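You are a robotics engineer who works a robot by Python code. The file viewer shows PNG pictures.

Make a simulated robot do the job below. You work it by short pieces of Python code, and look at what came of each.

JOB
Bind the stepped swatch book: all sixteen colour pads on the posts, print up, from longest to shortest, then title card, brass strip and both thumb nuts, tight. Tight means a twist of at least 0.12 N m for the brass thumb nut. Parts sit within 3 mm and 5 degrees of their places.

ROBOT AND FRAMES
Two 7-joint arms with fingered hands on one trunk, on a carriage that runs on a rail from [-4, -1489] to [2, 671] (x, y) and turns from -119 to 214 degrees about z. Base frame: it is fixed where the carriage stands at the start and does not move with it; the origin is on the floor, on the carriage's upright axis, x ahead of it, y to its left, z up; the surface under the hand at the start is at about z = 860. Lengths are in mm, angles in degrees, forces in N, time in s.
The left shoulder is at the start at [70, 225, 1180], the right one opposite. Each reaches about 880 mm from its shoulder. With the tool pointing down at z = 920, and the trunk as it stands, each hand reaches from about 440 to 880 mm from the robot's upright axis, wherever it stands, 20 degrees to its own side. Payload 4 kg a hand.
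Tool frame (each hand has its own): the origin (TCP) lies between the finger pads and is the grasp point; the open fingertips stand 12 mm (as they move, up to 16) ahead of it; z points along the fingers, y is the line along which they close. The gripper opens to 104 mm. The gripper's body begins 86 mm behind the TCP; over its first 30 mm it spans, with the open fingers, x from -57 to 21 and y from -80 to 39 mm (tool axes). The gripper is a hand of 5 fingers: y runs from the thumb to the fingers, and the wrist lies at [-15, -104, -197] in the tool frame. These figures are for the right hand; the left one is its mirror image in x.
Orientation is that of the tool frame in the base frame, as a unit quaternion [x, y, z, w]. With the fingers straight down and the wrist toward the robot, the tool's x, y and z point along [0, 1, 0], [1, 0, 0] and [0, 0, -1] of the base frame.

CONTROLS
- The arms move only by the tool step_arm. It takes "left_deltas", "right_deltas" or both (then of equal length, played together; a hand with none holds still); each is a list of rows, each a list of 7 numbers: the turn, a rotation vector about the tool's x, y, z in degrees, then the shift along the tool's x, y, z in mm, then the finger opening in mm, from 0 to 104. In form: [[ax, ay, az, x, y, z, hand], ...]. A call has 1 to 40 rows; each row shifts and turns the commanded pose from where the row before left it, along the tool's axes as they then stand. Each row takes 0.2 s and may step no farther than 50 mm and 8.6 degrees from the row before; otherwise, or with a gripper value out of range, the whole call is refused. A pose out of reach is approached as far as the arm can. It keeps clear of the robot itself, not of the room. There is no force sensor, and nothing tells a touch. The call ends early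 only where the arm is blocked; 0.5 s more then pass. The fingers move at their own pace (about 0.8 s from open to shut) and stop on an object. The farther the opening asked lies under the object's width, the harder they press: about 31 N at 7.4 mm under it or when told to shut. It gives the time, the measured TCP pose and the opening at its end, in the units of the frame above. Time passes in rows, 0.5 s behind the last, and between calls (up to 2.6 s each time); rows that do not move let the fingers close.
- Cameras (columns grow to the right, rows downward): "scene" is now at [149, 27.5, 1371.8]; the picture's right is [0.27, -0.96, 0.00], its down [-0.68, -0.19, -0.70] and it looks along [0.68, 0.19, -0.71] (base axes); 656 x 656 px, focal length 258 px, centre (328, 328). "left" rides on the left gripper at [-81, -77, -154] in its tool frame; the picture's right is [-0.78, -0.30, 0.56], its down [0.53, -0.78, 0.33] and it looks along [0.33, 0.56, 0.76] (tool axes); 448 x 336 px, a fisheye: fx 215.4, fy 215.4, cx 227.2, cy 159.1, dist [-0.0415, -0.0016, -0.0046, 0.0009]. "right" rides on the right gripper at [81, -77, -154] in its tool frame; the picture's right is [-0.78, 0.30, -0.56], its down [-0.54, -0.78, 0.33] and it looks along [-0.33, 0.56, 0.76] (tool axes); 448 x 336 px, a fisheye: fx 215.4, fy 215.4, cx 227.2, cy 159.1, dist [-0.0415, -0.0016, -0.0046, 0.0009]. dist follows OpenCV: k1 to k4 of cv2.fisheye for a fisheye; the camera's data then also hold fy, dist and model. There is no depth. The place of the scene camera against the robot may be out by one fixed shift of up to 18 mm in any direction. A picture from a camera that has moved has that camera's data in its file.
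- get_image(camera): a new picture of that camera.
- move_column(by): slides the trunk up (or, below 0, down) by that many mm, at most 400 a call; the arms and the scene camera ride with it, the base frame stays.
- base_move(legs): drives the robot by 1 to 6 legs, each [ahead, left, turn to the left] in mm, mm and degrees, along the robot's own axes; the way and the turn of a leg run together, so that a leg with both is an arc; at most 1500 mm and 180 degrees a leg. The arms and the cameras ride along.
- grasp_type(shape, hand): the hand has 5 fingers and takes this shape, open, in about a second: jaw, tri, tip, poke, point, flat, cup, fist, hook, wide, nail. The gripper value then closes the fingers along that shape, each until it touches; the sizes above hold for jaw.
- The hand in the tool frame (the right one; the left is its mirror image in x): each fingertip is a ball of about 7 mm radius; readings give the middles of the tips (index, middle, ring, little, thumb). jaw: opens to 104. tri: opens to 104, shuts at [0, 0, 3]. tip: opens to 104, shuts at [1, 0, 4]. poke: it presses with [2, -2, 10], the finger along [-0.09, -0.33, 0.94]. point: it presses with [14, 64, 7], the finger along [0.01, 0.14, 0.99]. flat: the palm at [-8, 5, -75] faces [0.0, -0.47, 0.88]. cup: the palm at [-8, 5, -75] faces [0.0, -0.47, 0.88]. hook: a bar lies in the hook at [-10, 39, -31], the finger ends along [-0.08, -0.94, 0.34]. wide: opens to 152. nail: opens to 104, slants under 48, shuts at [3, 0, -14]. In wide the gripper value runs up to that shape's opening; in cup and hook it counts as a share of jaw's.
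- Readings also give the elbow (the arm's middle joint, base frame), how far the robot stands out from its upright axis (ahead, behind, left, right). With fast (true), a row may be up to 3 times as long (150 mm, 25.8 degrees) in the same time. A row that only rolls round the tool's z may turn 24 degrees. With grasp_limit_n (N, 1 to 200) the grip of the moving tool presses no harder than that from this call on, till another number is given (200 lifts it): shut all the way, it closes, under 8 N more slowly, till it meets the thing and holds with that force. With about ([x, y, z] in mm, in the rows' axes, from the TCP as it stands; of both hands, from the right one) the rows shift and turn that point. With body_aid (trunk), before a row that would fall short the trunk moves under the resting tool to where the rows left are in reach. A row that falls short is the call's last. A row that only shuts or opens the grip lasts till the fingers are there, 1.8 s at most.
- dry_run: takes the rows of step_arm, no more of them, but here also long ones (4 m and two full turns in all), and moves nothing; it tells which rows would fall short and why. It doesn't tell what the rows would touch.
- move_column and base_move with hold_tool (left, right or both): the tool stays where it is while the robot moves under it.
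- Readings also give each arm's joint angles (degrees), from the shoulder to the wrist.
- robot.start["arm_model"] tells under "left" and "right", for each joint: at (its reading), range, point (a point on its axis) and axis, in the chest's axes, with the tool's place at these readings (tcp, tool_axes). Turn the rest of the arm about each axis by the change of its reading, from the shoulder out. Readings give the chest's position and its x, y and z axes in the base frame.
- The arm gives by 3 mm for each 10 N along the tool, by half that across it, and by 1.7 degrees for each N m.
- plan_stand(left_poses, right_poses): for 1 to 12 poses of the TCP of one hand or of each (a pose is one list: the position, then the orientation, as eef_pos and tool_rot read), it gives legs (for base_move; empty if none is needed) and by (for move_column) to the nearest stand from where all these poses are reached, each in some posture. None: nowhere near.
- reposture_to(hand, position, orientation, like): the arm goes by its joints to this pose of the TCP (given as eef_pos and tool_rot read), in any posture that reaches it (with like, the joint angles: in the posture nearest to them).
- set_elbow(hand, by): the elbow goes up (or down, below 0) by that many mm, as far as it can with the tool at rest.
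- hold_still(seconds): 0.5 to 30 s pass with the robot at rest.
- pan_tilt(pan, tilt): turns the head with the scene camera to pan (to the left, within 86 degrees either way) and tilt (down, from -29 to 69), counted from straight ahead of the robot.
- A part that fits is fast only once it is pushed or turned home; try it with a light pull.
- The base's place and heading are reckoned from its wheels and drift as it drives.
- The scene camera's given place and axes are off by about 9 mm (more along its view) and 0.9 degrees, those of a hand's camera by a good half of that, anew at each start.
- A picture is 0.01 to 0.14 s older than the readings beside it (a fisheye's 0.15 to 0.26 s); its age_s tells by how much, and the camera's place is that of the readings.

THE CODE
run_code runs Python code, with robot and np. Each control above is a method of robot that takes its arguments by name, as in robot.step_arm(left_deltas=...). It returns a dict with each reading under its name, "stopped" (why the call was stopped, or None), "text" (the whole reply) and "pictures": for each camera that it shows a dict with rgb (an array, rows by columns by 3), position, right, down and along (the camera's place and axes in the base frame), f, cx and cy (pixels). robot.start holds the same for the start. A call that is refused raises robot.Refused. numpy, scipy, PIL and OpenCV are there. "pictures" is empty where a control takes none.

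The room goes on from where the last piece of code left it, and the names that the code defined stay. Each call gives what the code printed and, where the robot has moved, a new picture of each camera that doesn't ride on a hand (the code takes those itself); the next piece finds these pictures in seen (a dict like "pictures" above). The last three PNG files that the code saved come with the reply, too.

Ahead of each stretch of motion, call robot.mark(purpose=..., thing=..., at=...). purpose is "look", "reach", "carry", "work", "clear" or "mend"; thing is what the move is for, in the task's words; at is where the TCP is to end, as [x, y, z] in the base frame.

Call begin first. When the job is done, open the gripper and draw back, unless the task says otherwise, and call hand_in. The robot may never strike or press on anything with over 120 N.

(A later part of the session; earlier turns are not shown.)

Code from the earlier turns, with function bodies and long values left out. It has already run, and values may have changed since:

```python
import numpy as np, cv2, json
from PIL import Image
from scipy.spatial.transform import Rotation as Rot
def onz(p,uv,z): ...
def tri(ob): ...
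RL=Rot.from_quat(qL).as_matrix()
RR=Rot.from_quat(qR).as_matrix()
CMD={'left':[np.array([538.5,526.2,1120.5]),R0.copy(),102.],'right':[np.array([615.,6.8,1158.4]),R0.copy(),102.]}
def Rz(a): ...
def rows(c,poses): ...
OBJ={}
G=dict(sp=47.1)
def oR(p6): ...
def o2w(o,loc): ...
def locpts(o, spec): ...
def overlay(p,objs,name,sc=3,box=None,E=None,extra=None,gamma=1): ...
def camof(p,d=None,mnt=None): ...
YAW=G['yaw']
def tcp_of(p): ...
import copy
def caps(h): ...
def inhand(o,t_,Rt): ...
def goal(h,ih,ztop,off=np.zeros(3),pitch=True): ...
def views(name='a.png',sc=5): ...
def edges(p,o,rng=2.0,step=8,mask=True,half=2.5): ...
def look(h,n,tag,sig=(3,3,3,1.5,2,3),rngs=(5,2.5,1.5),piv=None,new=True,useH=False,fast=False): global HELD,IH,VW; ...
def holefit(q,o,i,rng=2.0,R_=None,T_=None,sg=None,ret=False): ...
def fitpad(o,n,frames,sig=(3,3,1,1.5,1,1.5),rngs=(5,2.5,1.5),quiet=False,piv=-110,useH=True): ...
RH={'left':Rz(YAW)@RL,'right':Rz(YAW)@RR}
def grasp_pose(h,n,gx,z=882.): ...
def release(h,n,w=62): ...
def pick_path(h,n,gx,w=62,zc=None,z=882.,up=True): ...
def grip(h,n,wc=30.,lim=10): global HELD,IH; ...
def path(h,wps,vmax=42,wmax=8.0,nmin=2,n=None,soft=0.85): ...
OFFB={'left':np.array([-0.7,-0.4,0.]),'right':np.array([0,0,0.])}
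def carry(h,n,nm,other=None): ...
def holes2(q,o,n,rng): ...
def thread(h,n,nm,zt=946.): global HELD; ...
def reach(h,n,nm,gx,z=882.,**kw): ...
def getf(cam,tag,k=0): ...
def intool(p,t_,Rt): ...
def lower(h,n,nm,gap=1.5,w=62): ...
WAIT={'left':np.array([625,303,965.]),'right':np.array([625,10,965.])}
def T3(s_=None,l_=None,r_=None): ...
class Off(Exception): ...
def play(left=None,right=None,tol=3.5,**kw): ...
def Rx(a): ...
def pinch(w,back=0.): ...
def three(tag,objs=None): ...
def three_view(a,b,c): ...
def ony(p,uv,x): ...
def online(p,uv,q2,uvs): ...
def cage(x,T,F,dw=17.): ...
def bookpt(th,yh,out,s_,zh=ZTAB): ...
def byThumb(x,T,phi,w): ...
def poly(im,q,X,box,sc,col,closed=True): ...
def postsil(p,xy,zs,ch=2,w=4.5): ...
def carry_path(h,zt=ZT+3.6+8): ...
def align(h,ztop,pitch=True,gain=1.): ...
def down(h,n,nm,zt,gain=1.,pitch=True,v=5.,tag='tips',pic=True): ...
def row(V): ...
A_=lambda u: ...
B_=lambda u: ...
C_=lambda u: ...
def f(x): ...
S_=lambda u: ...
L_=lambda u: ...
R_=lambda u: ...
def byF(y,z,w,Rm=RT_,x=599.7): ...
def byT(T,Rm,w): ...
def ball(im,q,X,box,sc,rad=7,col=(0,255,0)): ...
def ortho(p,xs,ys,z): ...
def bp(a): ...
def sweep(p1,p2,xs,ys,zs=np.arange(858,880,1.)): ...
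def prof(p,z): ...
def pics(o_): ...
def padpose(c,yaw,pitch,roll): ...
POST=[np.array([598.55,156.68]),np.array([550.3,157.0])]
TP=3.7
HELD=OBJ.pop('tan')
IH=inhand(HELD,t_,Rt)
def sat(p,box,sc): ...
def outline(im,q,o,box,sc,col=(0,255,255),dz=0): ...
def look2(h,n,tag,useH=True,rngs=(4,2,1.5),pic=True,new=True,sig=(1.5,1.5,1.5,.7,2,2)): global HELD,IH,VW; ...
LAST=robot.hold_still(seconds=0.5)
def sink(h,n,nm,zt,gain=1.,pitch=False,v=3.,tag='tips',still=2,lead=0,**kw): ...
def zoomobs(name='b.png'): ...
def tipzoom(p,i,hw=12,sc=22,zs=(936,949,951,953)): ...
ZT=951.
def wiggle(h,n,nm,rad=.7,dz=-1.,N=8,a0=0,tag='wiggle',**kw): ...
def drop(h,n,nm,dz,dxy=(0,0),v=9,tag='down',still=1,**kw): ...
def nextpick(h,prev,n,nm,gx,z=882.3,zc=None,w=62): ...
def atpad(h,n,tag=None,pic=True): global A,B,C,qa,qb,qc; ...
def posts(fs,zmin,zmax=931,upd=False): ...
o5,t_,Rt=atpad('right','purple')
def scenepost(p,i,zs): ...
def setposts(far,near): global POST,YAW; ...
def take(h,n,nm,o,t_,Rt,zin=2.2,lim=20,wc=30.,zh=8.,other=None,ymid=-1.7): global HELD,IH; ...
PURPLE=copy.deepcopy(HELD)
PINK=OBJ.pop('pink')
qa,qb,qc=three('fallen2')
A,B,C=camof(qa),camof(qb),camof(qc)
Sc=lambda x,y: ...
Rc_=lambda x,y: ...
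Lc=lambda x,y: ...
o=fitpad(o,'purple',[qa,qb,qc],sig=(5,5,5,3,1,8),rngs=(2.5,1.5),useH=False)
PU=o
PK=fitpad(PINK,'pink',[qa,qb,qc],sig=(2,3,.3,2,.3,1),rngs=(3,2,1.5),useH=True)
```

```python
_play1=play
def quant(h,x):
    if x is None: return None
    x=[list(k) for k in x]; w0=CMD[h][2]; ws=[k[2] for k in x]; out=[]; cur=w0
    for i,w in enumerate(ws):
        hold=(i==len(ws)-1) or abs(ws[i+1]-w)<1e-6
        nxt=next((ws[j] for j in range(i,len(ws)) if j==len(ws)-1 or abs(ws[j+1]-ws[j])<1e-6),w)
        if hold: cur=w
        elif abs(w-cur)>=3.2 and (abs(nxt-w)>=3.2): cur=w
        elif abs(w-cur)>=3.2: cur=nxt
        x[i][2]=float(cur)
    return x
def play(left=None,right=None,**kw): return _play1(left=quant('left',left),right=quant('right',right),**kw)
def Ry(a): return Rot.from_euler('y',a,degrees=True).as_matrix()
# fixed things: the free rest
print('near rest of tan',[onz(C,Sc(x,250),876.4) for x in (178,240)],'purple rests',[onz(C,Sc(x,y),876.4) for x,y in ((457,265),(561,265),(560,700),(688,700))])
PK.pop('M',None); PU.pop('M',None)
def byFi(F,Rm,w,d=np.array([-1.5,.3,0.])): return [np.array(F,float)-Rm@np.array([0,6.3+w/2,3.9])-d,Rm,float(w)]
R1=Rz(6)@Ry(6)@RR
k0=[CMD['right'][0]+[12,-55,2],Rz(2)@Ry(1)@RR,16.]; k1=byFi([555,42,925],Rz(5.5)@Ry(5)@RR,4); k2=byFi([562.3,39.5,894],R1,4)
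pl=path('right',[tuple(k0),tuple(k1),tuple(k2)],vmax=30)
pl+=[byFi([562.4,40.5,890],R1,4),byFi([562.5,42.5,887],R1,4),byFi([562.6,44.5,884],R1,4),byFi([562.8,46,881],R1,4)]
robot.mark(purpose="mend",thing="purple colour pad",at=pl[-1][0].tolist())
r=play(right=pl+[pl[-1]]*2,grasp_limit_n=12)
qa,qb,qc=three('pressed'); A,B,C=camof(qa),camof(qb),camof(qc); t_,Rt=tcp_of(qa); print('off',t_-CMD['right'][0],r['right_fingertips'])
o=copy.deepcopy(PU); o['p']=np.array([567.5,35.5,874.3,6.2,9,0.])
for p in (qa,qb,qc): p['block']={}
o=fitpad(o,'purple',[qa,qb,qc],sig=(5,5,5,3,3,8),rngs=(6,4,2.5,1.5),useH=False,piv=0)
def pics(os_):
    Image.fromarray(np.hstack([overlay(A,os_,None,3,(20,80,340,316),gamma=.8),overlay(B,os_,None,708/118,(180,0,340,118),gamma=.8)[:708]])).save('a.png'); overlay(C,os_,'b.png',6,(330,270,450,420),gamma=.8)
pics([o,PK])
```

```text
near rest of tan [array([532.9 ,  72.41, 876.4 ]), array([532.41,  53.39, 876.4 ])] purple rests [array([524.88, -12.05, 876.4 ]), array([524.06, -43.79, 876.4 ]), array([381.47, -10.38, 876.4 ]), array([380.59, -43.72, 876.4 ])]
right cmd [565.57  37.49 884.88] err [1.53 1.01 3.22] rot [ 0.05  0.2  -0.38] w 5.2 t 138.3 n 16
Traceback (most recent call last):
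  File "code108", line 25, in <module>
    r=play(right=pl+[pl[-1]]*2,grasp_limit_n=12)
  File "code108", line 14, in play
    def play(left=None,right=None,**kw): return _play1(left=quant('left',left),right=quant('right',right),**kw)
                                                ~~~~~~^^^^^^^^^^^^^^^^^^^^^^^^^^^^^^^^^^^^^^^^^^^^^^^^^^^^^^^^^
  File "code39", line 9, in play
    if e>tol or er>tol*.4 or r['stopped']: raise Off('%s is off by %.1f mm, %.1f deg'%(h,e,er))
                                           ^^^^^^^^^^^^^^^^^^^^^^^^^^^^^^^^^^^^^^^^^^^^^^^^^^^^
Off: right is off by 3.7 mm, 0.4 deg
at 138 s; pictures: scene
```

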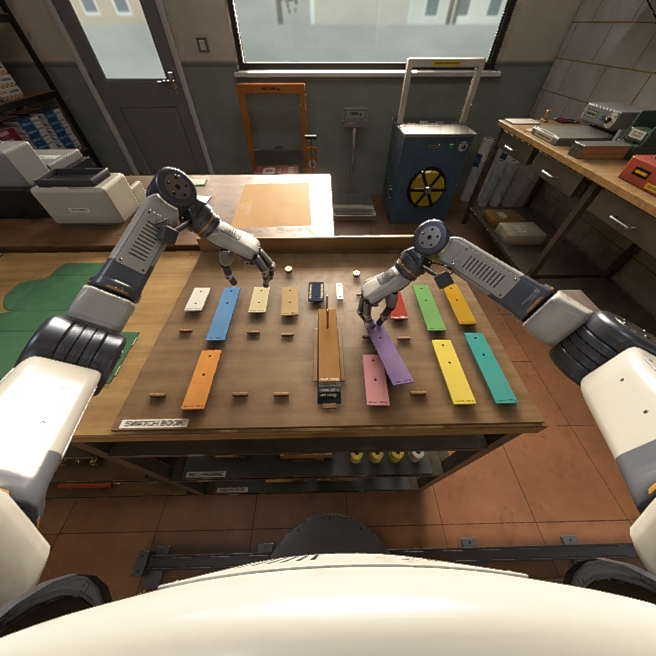

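```python
r=LAST
qa,qb,qc=three('pressed'); A,B,C=camof(qa),camof(qb),camof(qc); t_,Rt=tcp_of(qa); print('off',t_-CMD['right'][0],r['right_fingertips'])
print(np.array(r['right_fingertips'])@Rt.T+t_)
o=copy.deepcopy(PU); o['p']=np.array([567.5,35.5,874.3,9,9,0.])
for p in (qa,qb,qc): p['block']={}
o=fitpad(o,'purple',[qa,qb,qc],sig=(5,5,5,3,3,8),rngs=(8,6,4,2.5,1.5),useH=False,piv=0)
def pics(os_):
    Image.fromarray(np.hstack([overlay(A,os_,None,3,(20,80,340,316),gamma=.8),overlay(B,os_,None,708/118,(180,0,340,118),gamma=.8)[:708]])).save('a.png'); overlay(C,os_,'b.png',6,(330,270,450,420),gamma=.8)
pics([o,PK])
```

```text
right pressed d [-1.   -0.59 -0.54 -0.12  0.12  0.01] sd [0.2  0.12 0.39 0.07 0.15 0.05] n 105 rms 0.37
left pressed d [ 0.26  0.36  0.51  0.15 -0.13  0.02] sd [0.32 0.15 0.27 0.09 0.16 0.04] n 155 rms 0.38
scene pressed d [-0.46 -0.32 -0.02  0.03  0.   -0.01] sd [0.5  0.65 0.4  0.04 0.05 0.03] n 398 rms 0.22
off [-1.44  0.83  3.25] [[9.1, 8.3, 2.7], [-9.5, 8.7, 4.1], [-25.2, -7.3, -56.0], [-36.7, -8.0, -62.6], [1.2, -10.4, 2.1]]
[[554.01  45.65 886.45]
 [572.21  47.87 883.02]
 [595.88  34.07 941.02]
 [608.05  34.58 946.32]
 [563.75  27.83 886.16]]
purple pose [567.48  39.49 874.6    9.91   9.13   2.07] dx [-0.02  3.99  0.3   0.91  0.13  2.07] sd [0.3  0.27 0.46 0.13 0.23 0.55]
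    right s0:24/-0.09 s1:29/-0.08 s3:7/-0.00 H None []
    left s0:24/-0.35 s1:19/0.11 s2:2/-1.08 H None []
    scene s0:28/0.03 s1:29/-0.13 s3:7/-0.04 H None []
at 138 s; pictures: a.png, b.png
```

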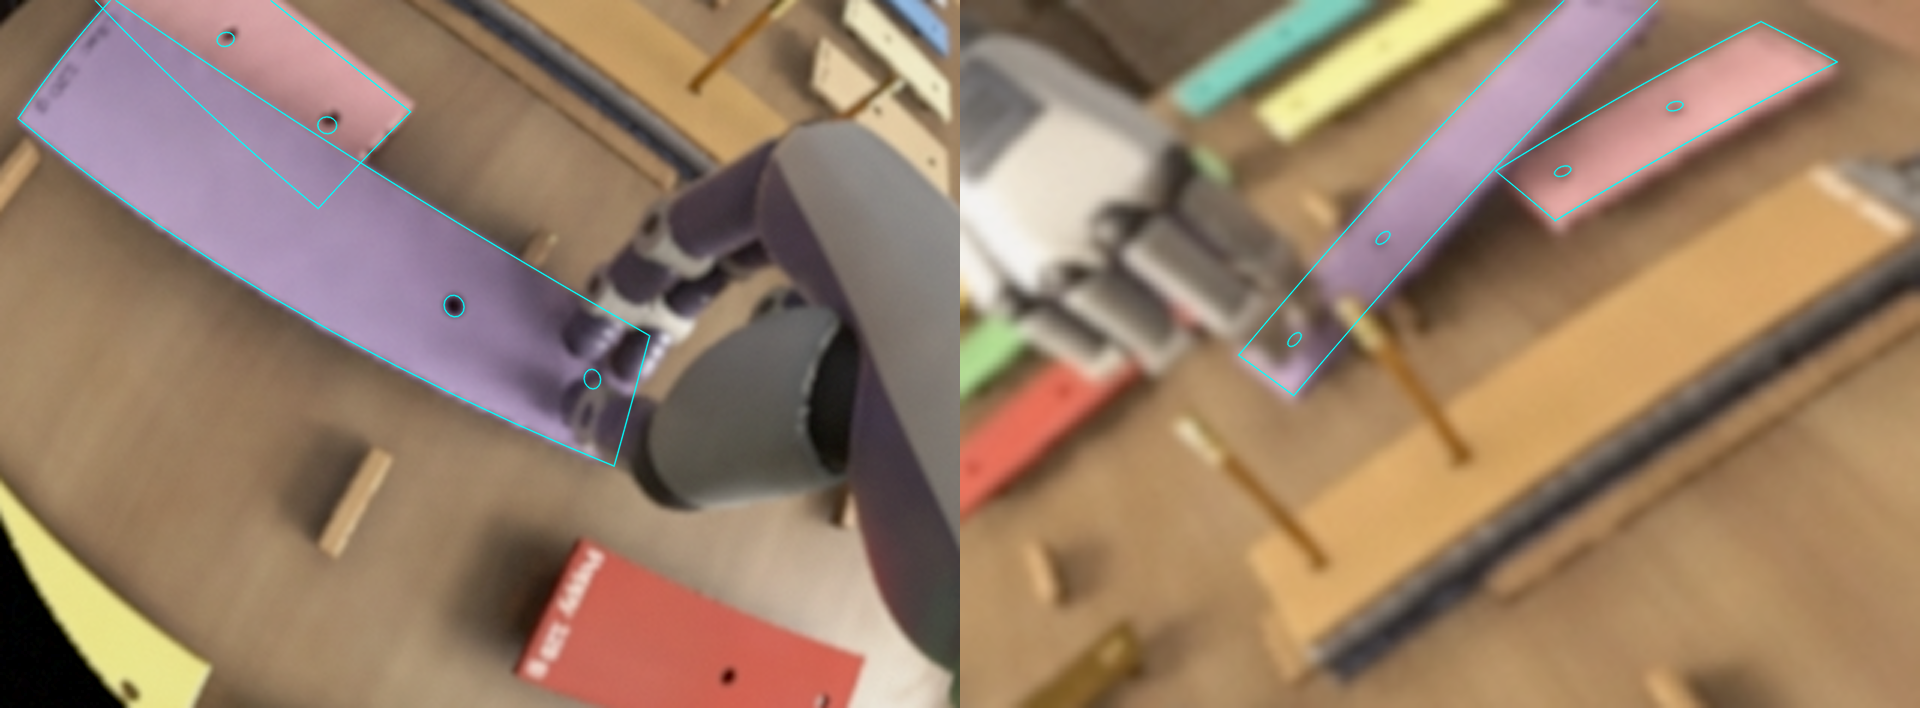

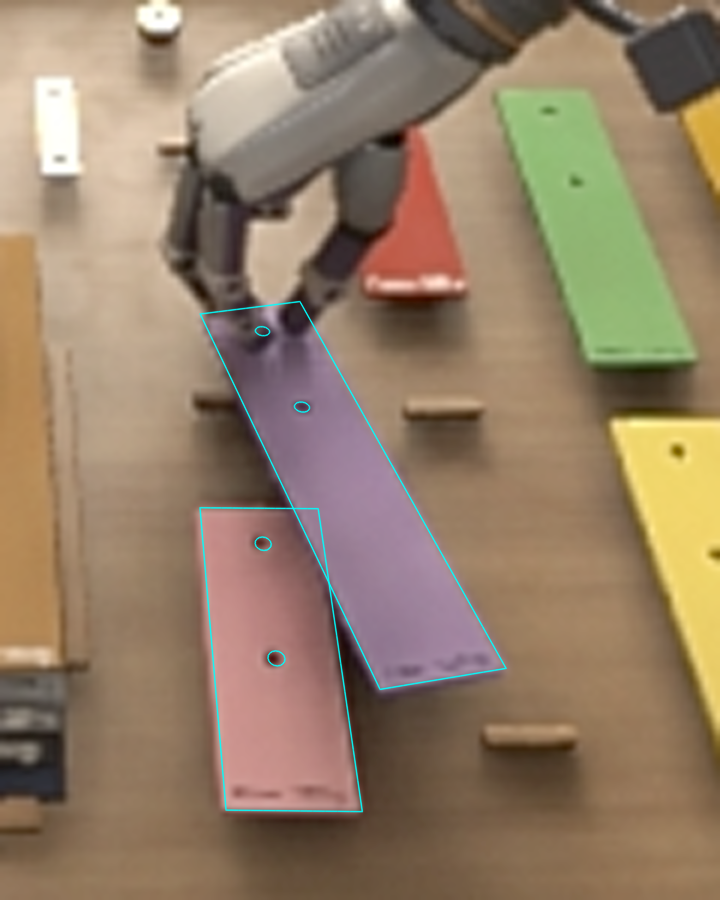

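```python
PU=o; p0,Rc,w=CMD['right']
wps=[(p0+[15,3,.5],Rz(4.5)@Ry(5.5)@RR,w),(p0+[33,8,.3],Rz(1.5)@Ry(4.5)@RR,w),(p0+[63,14.5,-.3],Rz(-3)@Ry(3.5)@RR,w)]
pl=path('right',wps,vmax=12,wmax=3)
robot.mark(purpose="mend",thing="purple colour pad",at=pl[-1][0].tolist())
r=play(right=pl+[pl[-1]]*2,tol=6)
qa,qb,qc=three('dragged'); A,B,C=camof(qa),camof(qb),camof(qc); t_,Rt=tcp_of(qa); print('off',t_-CMD['right'][0],r['right_fingertips'])
o=copy.deepcopy(PU); o['p']=np.array([629,52,873,2,4.3,0.])
for p in (qa,qb,qc): p['block']={}
o=fitpad(o,'purple',[qa,qb,qc],sig=(5,5,5,3,3,8),rngs=(8,6,4,2.5,1.5),useH=False,piv=0); pics([o,PK])
```

```text
right cmd [628.57  51.99 884.58] err [1.63 0.41 0.52] rot [ 0.37  0.05 -0.11] w 5.2 t 140.6 n 11
right dragged d [-0.38  0.33 -0.37 -0.08 -0.04  0.05] sd [0.35 0.1  0.37 0.07 0.17 0.06] n 100 rms 0.39
left dragged d [ 0.46  0.58  0.45  0.09 -0.14 -0.02] sd [0.33 0.25 0.3  0.15 0.16 0.04] n 142 rms 0.4
scene dragged d [-0.61 -0.28 -0.06  0.03 -0.01 -0.02] sd [0.48 0.63 0.39 0.04 0.05 0.03] n 450 rms 0.21
off [-1.43  1.06  0.68] [[9.0, 8.8, 4.7], [-9.5, 8.7, 4.1], [-25.2, -7.3, -56.0], [-36.7, -8.0, -62.6], [-0.7, -10.0, 3.3]]
purple pose [626.89  55.2  867.34  -0.63   5.75   6.98] dx [-2.11  3.2  -5.66 -2.63  1.45  6.98] sd [3.   1.07 1.31 0.52 0.85 1.53]
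    right  H None []
    left s0:7/0.04 s1:12/0.02 H None []
    scene s0:16/-0.02 s1:10/0.08 s3:1/-0.28 H None []
at 141 s; pictures: scene, a.png, b.png
```

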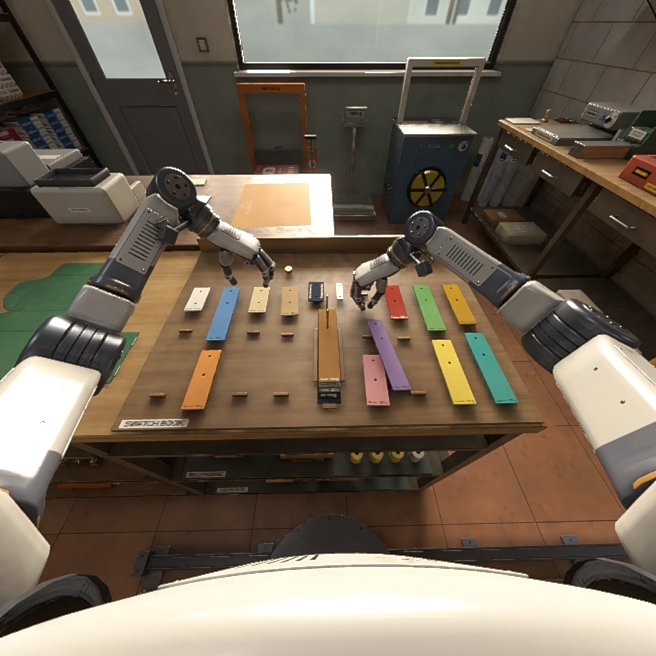

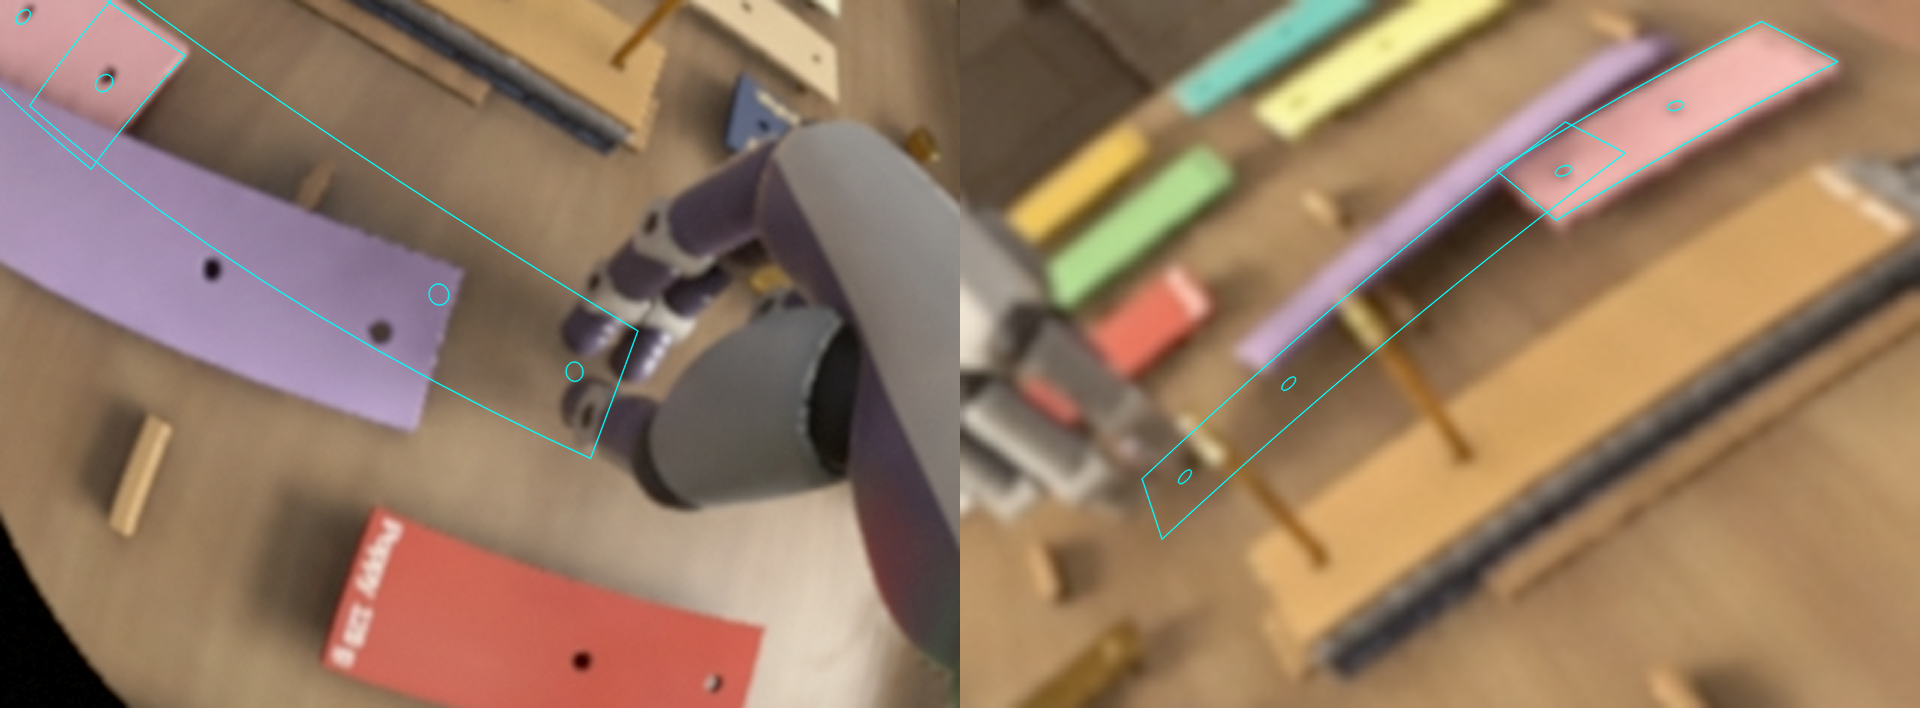

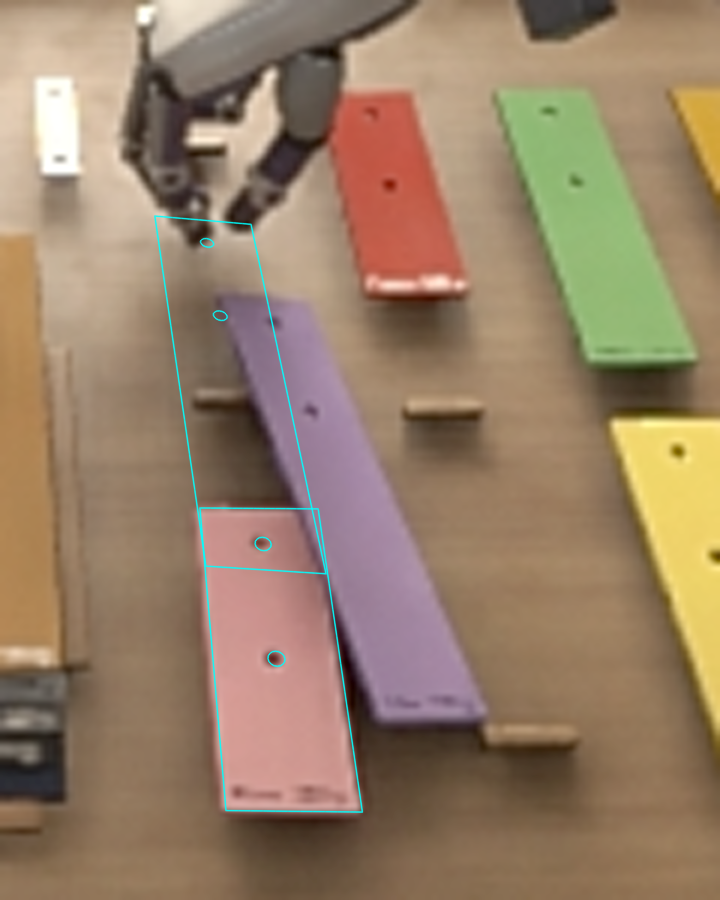

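```python
o=copy.deepcopy(PU); o['p']=np.array([569,35,878,8,1,20.])
o=fitpad(o,'purple',[qa,qb,qc],sig=(5,5,5,3,3,8),rngs=(8,6,4,2.5,1.5),useH=False,piv=0); o=fitpad(o,'purple',[qa,qb,qc],sig=(5,5,5,3,3,8),rngs=(2.5,1.5),useH=False,piv=0)
print(o2w(o,locpts(o,np.array([[0,0,0],[1,0,0],[0,1,0],[1,1,0.]])))); PU2=o
for p in (qa,qb,qc): p['block']={'purple':o}
PK=fitpad(PK,'pink',[qa,qb,qc],sig=(2,3,.3,2,.3,1),rngs=(3,2,1.5),useH=True); pics([o,PK])
Rg=oR(np.r_[0,0,0,10,9,1])@RL; g=o2w(PU,[-108,0,0])+[0,0,2]
d_=robot.dry_run(left_deltas=rows(CMD['left'],[[np.array([480,230,985.]),RH['left'],62],[np.array([462,60,940.]),Rg,62],[g,Rg,62]])); print(g,d_['text'][:900])
```

```text
purple pose [567.87  35.48 879.79   9.38   0.05  20.08] dx [-1.13  0.48  1.79  1.38 -0.95  0.08] sd [0.21 0.2  0.46 0.11 0.26 1.04]
    right s0:26/0.13 s1:23/0.16 s2:7/0.07 H None []
    left s2:7/-0.87 H None []
    scene s0:33/0.18 s1:33/-0.09 s2:6/0.01 s3:7/-0.08 H None []
purple pose [567.86  35.48 879.81   9.39   0.04  20.08] dx [-0.01 -0.    0.02  0.   -0.02 -0.  ] sd [0.21 0.2  0.46 0.11 0.26 1.04]
    right s0:26/0.14 s1:23/0.16 s2:7/0.07 H None []
    left s2:7/-0.88 H None []
    scene s0:33/0.18 s1:33/-0.09 s2:6/0.02 s3:7/-0.07 H None []
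[[580.28  58.98 887.54]
 [587.17  17.21 872.06]
 [381.84  26.18 887.67]
 [388.74 -15.59 872.19]]
pink pose [458.19  57.91 879.67  -1.82   0.04   0.12] dx [-0.01  1.34  0.01  0.66 -0.09  0.76] sd [0.24 0.37 0.23 0.26 0.19 0.6 ]
    right s0:14/-0.14 s2:4/-0.64 H [0. 1.] [ 0.33  0.2  -0.34 -0.06]
    left s0:19/-0.12 s1:13/0.19 s2:5/-0.59 s3:4/0.49 H None []
    scene s0:20/0.31 s1:13/-0.51 s2:6/0.10 s3:7/0.04 H None []
[462.44  21.14 893.74] every row is in reach
left fingertips at the last pose, as now bent (base frame): [[459.0, -19.0, 891.0], [476.0, -16.0, 889.0], [493.0, 32.0, 944.0], [505.0, 36.0, 949.0], [455.0, 59.0, 891.0]]
at 141 s; pictures: scene, a.png, b.png
```

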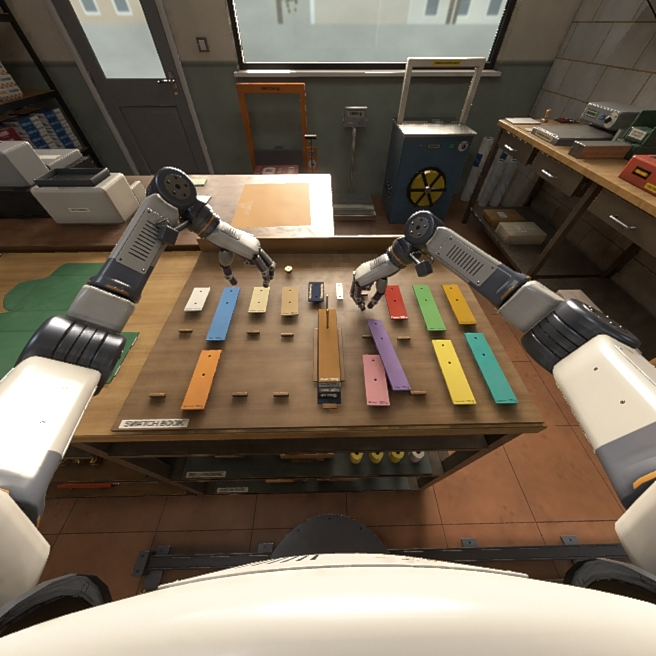

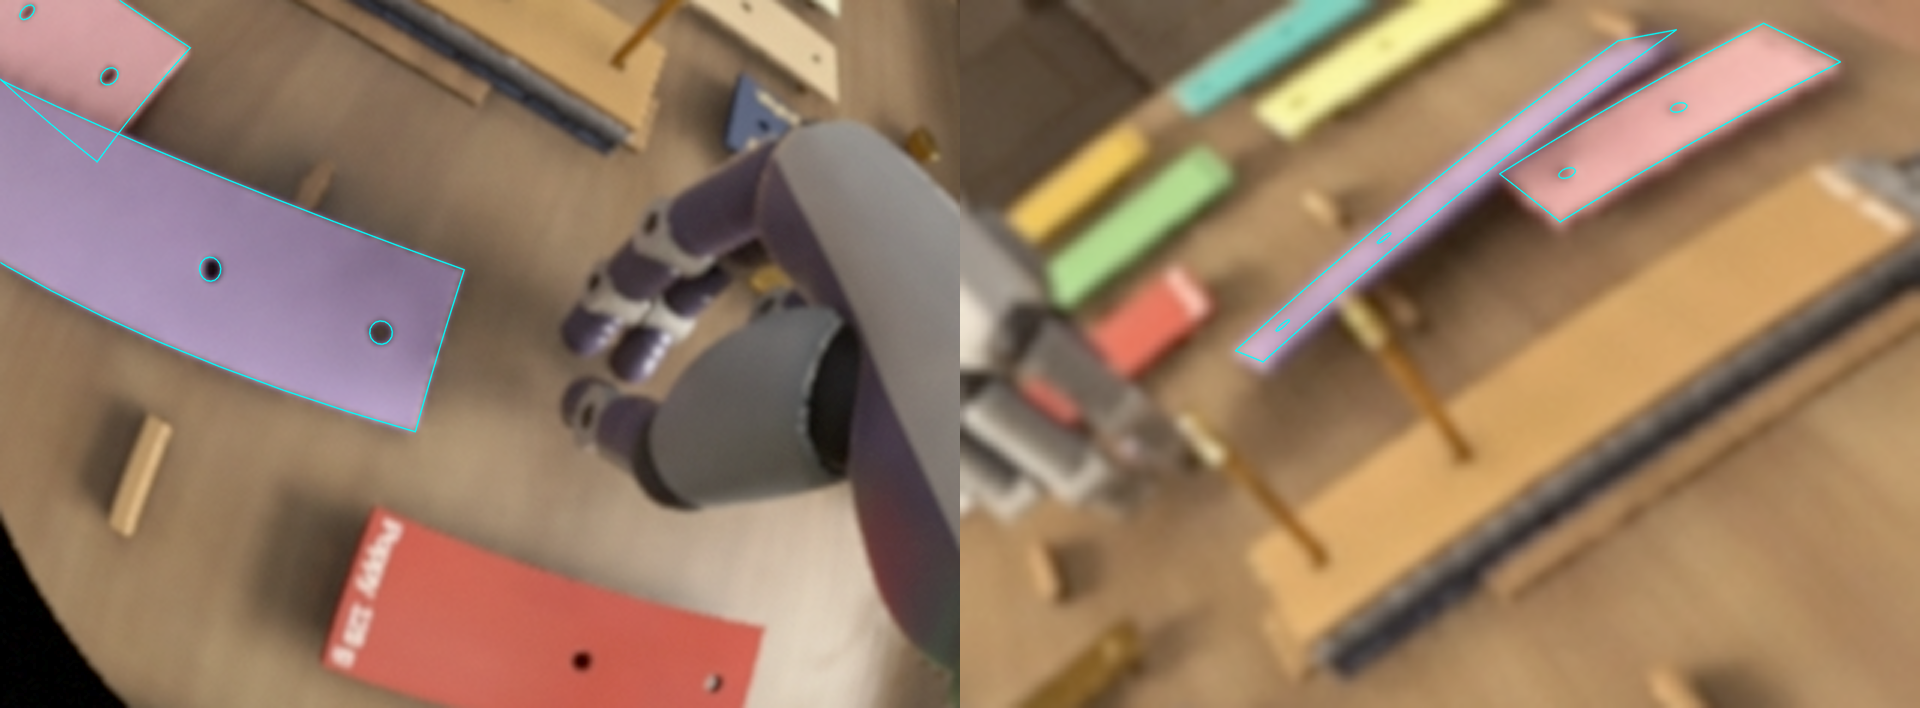

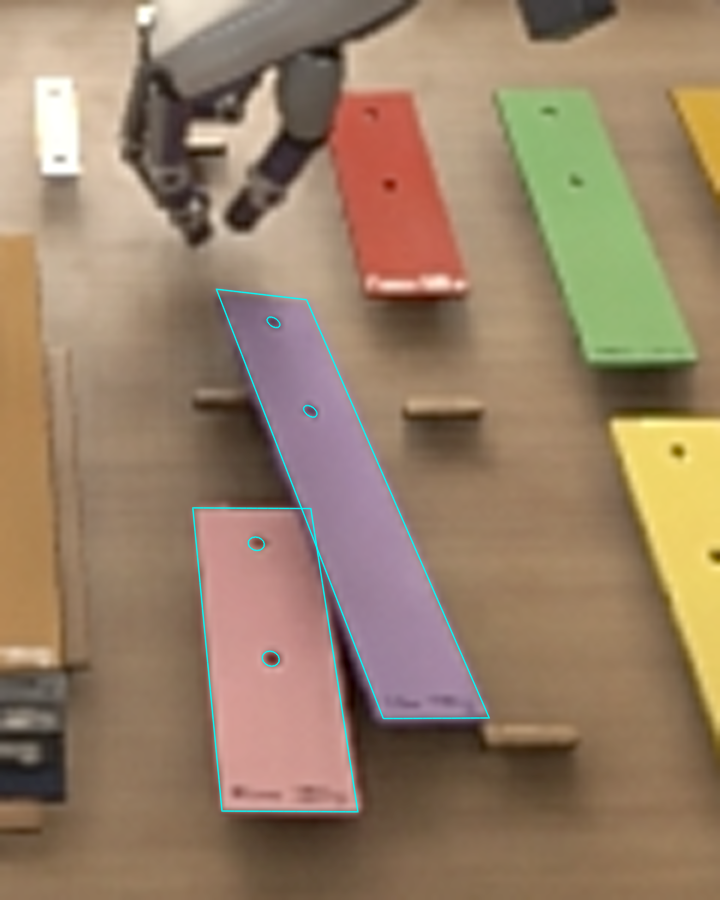

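```python
PK.pop('M',None); PU2.pop('M',None)
R1=Rz(9)@Ry(8)@RR; p0,Rc,w=CMD['right']
pr=path('right',[(p0+[-8,-3,12],Rz(-1)@Ry(4)@RR,w),tuple(byFi([585,46,903],Rz(6)@Ry(7)@RR,w)),tuple(byFi([564,42,897],R1,w))],vmax=16)
pr+=[byFi([564,42.3,892.5],R1,w),byFi([564,43,889],R1,w),byFi([564,44,885.5],R1,w),byFi([564,45,882.4],R1,w)]
Rg=oR(np.r_[0,0,0,10,9,1])@RL
pl=path('left',[(np.array([520,290,975.]),Rz(2)@Ry(2)@RL,62),(np.array([466,170,965.]),Rz(6)@Ry(5)@RL,62),(np.array([466,26,925.]),Rg,62)],vmax=40)
print(len(pr),len(pl))
robot.mark(purpose="mend",thing="purple colour pad",at=pl[-1][0].tolist())
n_=max(len(pr),len(pl))+2
r=play(right=pr+[pr[-1]]*(n_-len(pr)),left=pl+[pl[-1]]*(n_-len(pl)),tol=5)
qa,qb,qc=three('pressed2'); A,B,C=camof(qa),camof(qb),camof(qc)
for h,p in(('right',qa),('left',qb)): print(h,'off',tcp_of(p)[0]-CMD[h][0])
o=copy.deepcopy(PU)
for p in (qa,qb,qc): p['block']={}
o=fitpad(o,'purple',[qa,qb,qc],sig=(5,5,5,3,3,8),rngs=(8,6,4,2.5,1.5),useH=False,piv=0)
Image.fromarray(np.hstack([overlay(A,[o,PK],None,2,gamma=.8),overlay(B,[o,PK],None,2,gamma=.8)])).save('a.png'); overlay(C,[o,PK],'b.png',5,(290,250,450,420),gamma=.8);
```

```text
12 15
left cmd [466.  26. 925.] err [-1.1 -2.   0.1] rot [ 0.06 -0.33  0.09] w 61.6 t 144.2 n 17
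right cmd [567.33  36.59 886.26] err [1.17 0.61 1.74] rot [ 0.16 -0.05 -0.16] w 4.8 t 144.2 n 17
right pressed2 d [-0.84 -1.13 -2.06 -0.12  0.1   0.1 ] sd [0.3  0.14 0.4  0.09 0.16 0.08] n 73 rms 0.43
left pressed2 d [-0.99 -0.15  1.05 -0.03  0.08 -0.02] sd [0.43 0.38 0.56 0.12 0.09 0.11] n 149 rms 0.29
scene pressed2 d [-0.36 -0.1   0.1   0.02  0.01 -0.02] sd [0.6  0.73 0.54 0.04 0.06 0.04] n 332 rms 0.2
right off [-2.48  0.7   2.04]
left off [-2.59 -1.83  0.13]
purple pose [567.89  35.38 873.16   9.32   9.77   2.02] dx [ 0.4  -4.11 -1.44 -0.59  0.64 -0.05] sd [0.33 0.86 1.09 0.35 0.48 1.09]
    right s2:2/0.17 s3:1/-0.12 H None []
    left s0:12/0.14 s1:19/-0.00 s3:7/-0.00 H None []
    scene s0:16/-0.19 s1:23/0.05 s3:6/-0.09 H None []
at 144 s; pictures: scene, a.png, b.png
```

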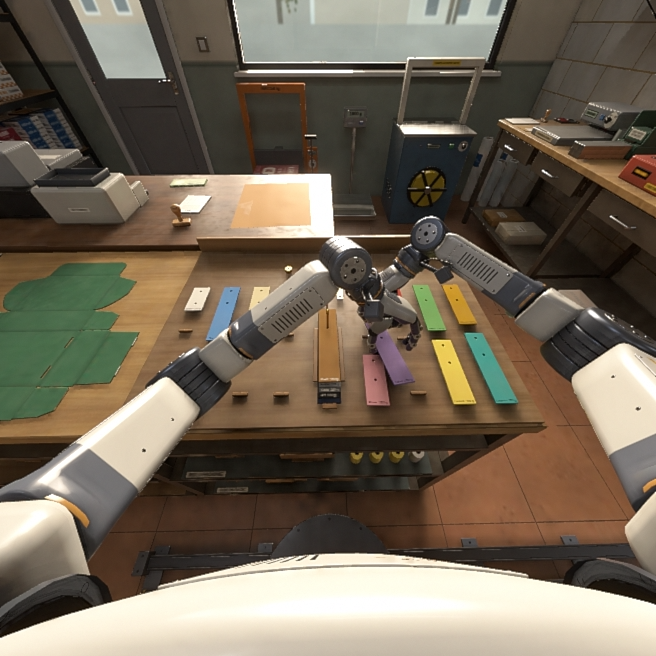

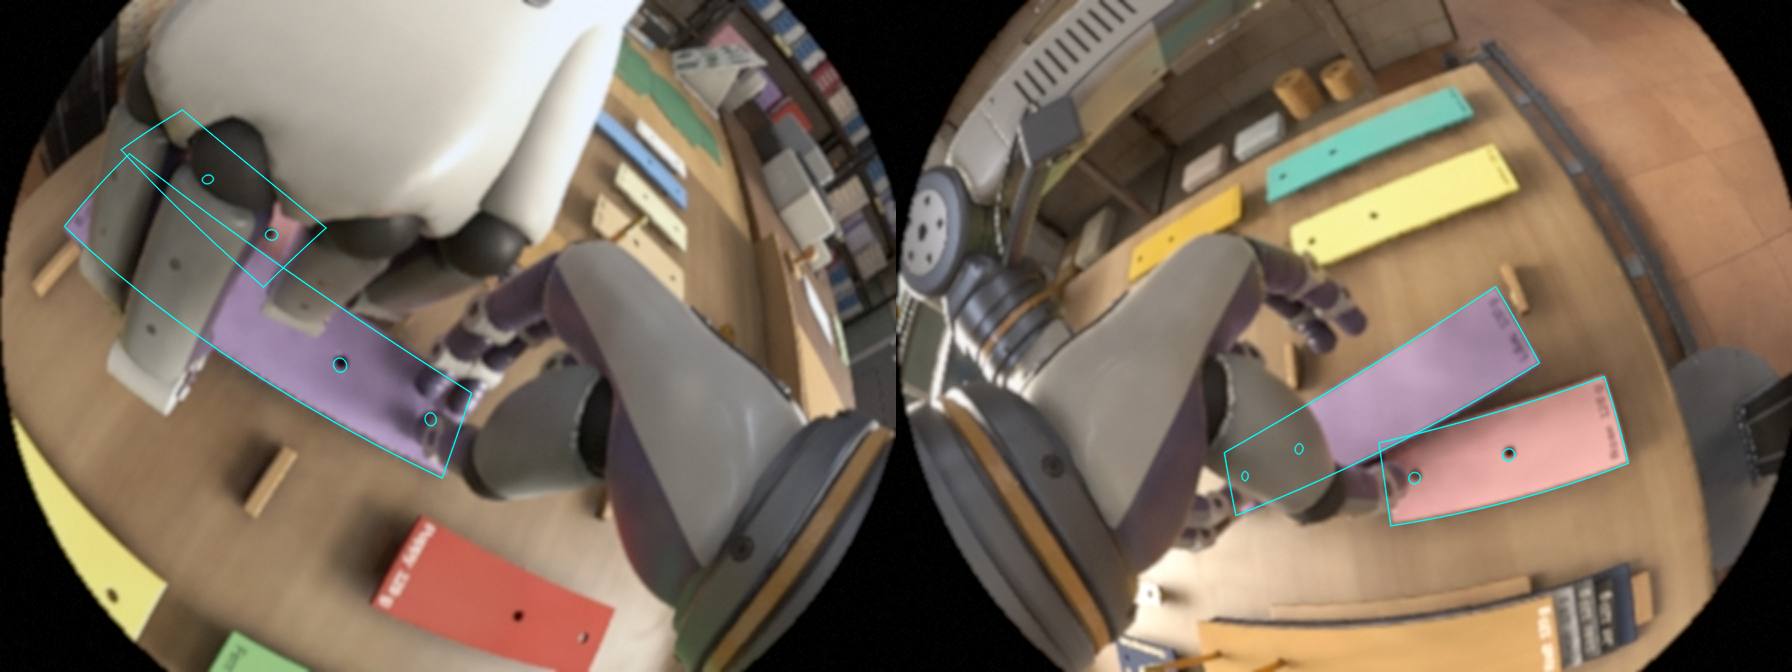

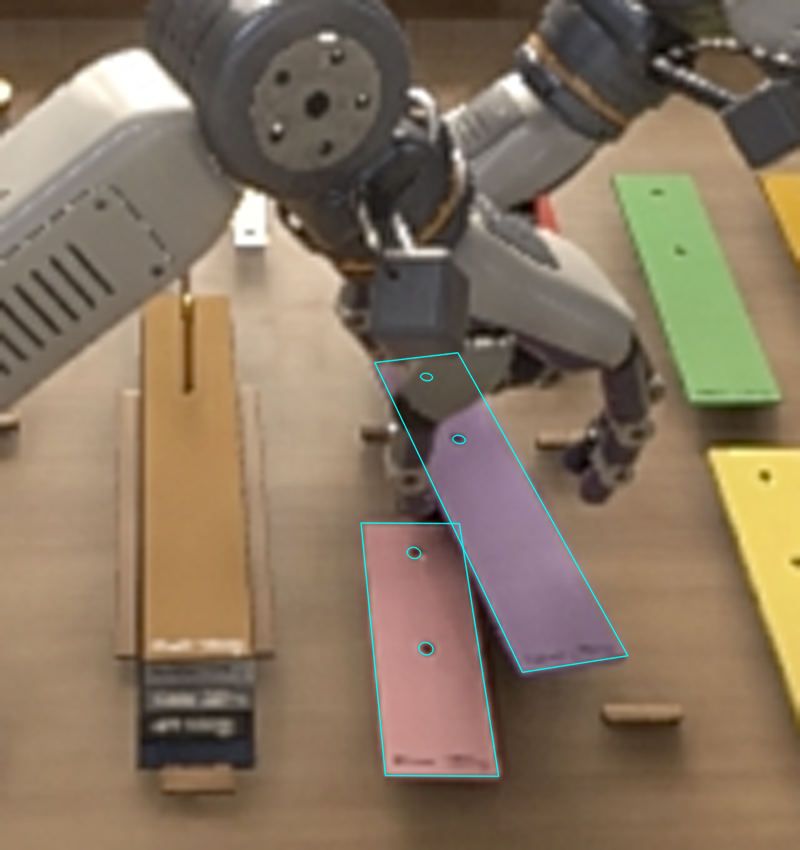

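```python
PU=o; PU.pop('M',None)
Rg=oR(np.r_[0,0,0,9.4,9.5,1.5])@RL
c_=o2w(PU,[-108,0,0]); g=c_-Rg@[0,-1.7,1.8]-np.array([-2.,-1.3,0.2]); print(c_,g)
pl=path('left',[(g+[1,1,12],Rg,62),(g,Rg,62)],vmax=10)
robot.mark(purpose="mend",thing="purple colour pad",at=g.tolist())
r=play(left=pl+[pl[-1]]*2)
qa,qb,qc=three('at purple2'); A,B,C=camof(qa),camof(qb),camof(qc); t_,Rt=tcp_of(qb); print('off',t_-g)
for p in (qa,qb,qc): p['block']={}
qa['caps']={}
o=fitpad(PU,'purple',[qa,qb,qc],sig=(2,2,2,2,2,3),rngs=(3,2,1.5),useH=False,piv=-108)
print('in hand',Rt.T@(o2w(o,[-108,0,0])-t_),Rot.from_matrix(RL@inhand(o,t_,Rt)[1]).as_euler('ZYX',degrees=True))
Image.fromarray(np.hstack([overlay(A,[o,PK],None,2,gamma=.8),overlay(B,[o,PK],None,2,gamma=.8)])).save('a.png'); overlay(C,[o,PK],'b.png',5,(290,250,450,420),gamma=.8);
```

```text
[462.86  18.15 891.49] [465.43  17.77 893.03]
left cmd [465.43  17.77 893.03] err [-0.63 -0.47 -0.03] rot [-0.16  0.04 -0.16] w 61.6 t 145.9 n 8
right at purple2 d [-0.55 -0.99 -1.91 -0.13  0.17  0.02] sd [0.27 0.13 0.39 0.08 0.15 0.07] n 95 rms 0.41
left at purple2 d [-1.16  0.42  1.15 -0.03 -0.01 -0.05] sd [0.39 0.37 0.5  0.11 0.08 0.11] n 164 rms 0.3
scene at purple2 d [-0.55 -0.43 -0.16  0.03 -0.01 -0.  ] sd [0.58 0.7  0.51 0.04 0.06 0.04] n 364 rms 0.27
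off [-1.56 -0.26  0.57]
purple pose [567.94  38.17 875.53  10.2    9.24   2.08] dx [ 0.17  1.14  1.38  0.88 -0.53  0.06] sd [0.18 0.22 0.3  0.19 0.26 0.83]
    right s0:2/-0.17 s1:5/-0.39 s2:3/-0.05 s3:7/-0.28 H None []
    left s0:15/0.08 s1:7/0.09 s3:7/0.25 H None []
    scene s0:14/-0.04 s1:18/-0.03 s3:7/-0.56 H None []
in hand [-0.41 -1.87  0.84] [ 0.94 -0.27  0.59]
at 146 s; pictures: scene, a.png, b.png
```

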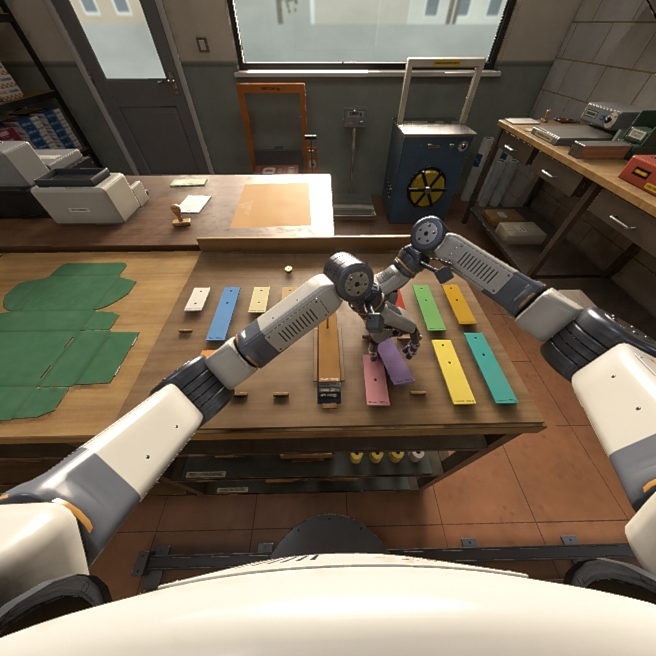

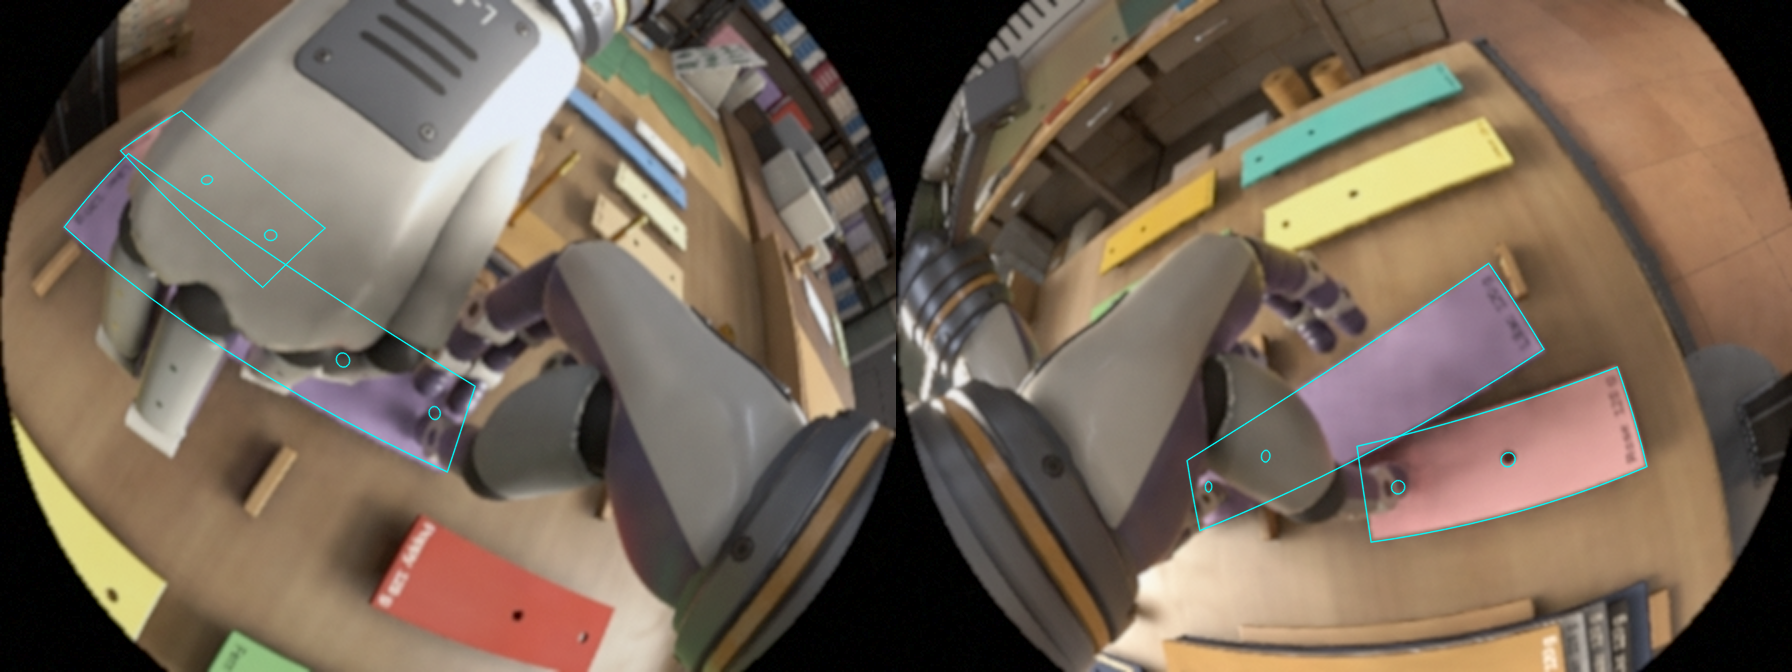

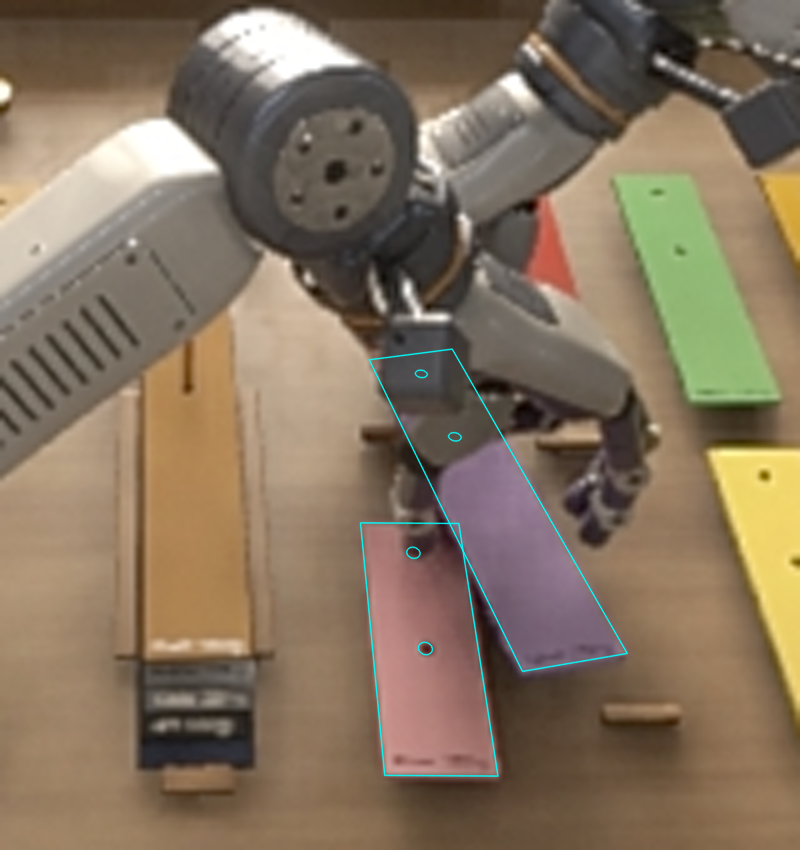

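```python
PU=o; PU.pop('M',None); HELD=copy.deepcopy(PU); IH=inhand(PU,t_,Rt)
p0,Rc,w=CMD['left']; robot.mark(purpose="mend",thing="purple colour pad",at=p0.tolist())
r=play(left=[[p0,Rc,30.]],grasp_limit_n=15); print(r['left_fingertips'])
assert 33<r['left_width']<43
q0,Rr,wr=CMD['right']
pr=path('right',[(q0+[4,-1,16],Rr,wr),(np.array([605,22,945.]),Rz(3)@Ry(3)@RR,40),(WAIT['right'],RH['right'],62)],vmax=25)
tg=p0+[0,0,14]
pl=[[p0,Rc,30.]]*4+path('left',[(p0+[0,0,6],Rz(9)@Ry(6)@RL,30.),(tg+[0,0,3],Rz(7)@Ry(1)@RL,30.)],vmax=8,wmax=3)
robot.mark(purpose="mend",thing="purple colour pad",at=pl[-1][0].tolist())
n_=max(len(pr),len(pl))+2
r=play(right=pr+[pr[-1]]*(n_-len(pr)),left=pl+[pl[-1]]*(n_-len(pl))); print(r['left_fingertips'])
G['own']='left'; PINK=PK
S=look2('left','purple','lifted',useH=False,rngs=(6,3,1.5),sig=(2,2,2,1.5,3,3)); print(IH[0]+IH[1]@[-108,0,0])
```

```text
left cmd [465.43  17.77 893.03] err [-0.53 -0.37 -0.03] rot [-0.38  0.02 -0.03] w 40.7 t 147.2 n 1
[[-7.2, 27.4, 3.8], [9.2, 26.6, 4.5], [24.7, -6.5, -61.2], [35.8, -7.4, -67.0], [-0.1, -28.1, 2.3]]
left cmd [465.43  17.77 910.03] err [-1.63 -0.37 -1.03] rot [-0.17  0.02 -0.12] w 40.0 t 149.9 n 12
right cmd [625.  10. 965.] err [-1.   1.3 -0.2] rot [0.   0.11 0.12] w 62.6 t 149.9 n 12
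[[-9.5, 27.3, 4.3], [9.2, 26.6, 4.5], [25.3, -3.9, -66.2], [36.5, -4.6, -70.0], [-1.6, -28.2, 3.7]]
off [-2.63 -0.78 -0.16] [-0.32 -0.06 -0.04] sd [0.42 0.43 0.56] | by hand: err [ -28.43 -123.33  -28.03 -130.36] z [907.66 908.27]
purple pose [570.12  32.78 902.9    8.41   2.86   0.86] dx [ 1.26 -1.78 -0.74  0.51  2.14  0.57] sd [0.26 0.25 0.51 0.21 0.4  0.87]
    left s0:14/0.06 s1:9/0.10 s3:7/0.33 H None []
    right s0:10/-0.02 s1:18/-0.02 s2:7/-0.00 H None []
    scene s0:10/0.15 s1:9/-0.07 s3:7/-0.42 H None []
FIT err [ -27.43 -124.17  -26.91 -131.62] z [902.9  905.31] edges [30, 35, 26] in-hand move [0.97 0.93 4.75] width 40.0
[0.64 0.04 1.56]
at 150 s; pictures: scene, a.png
```

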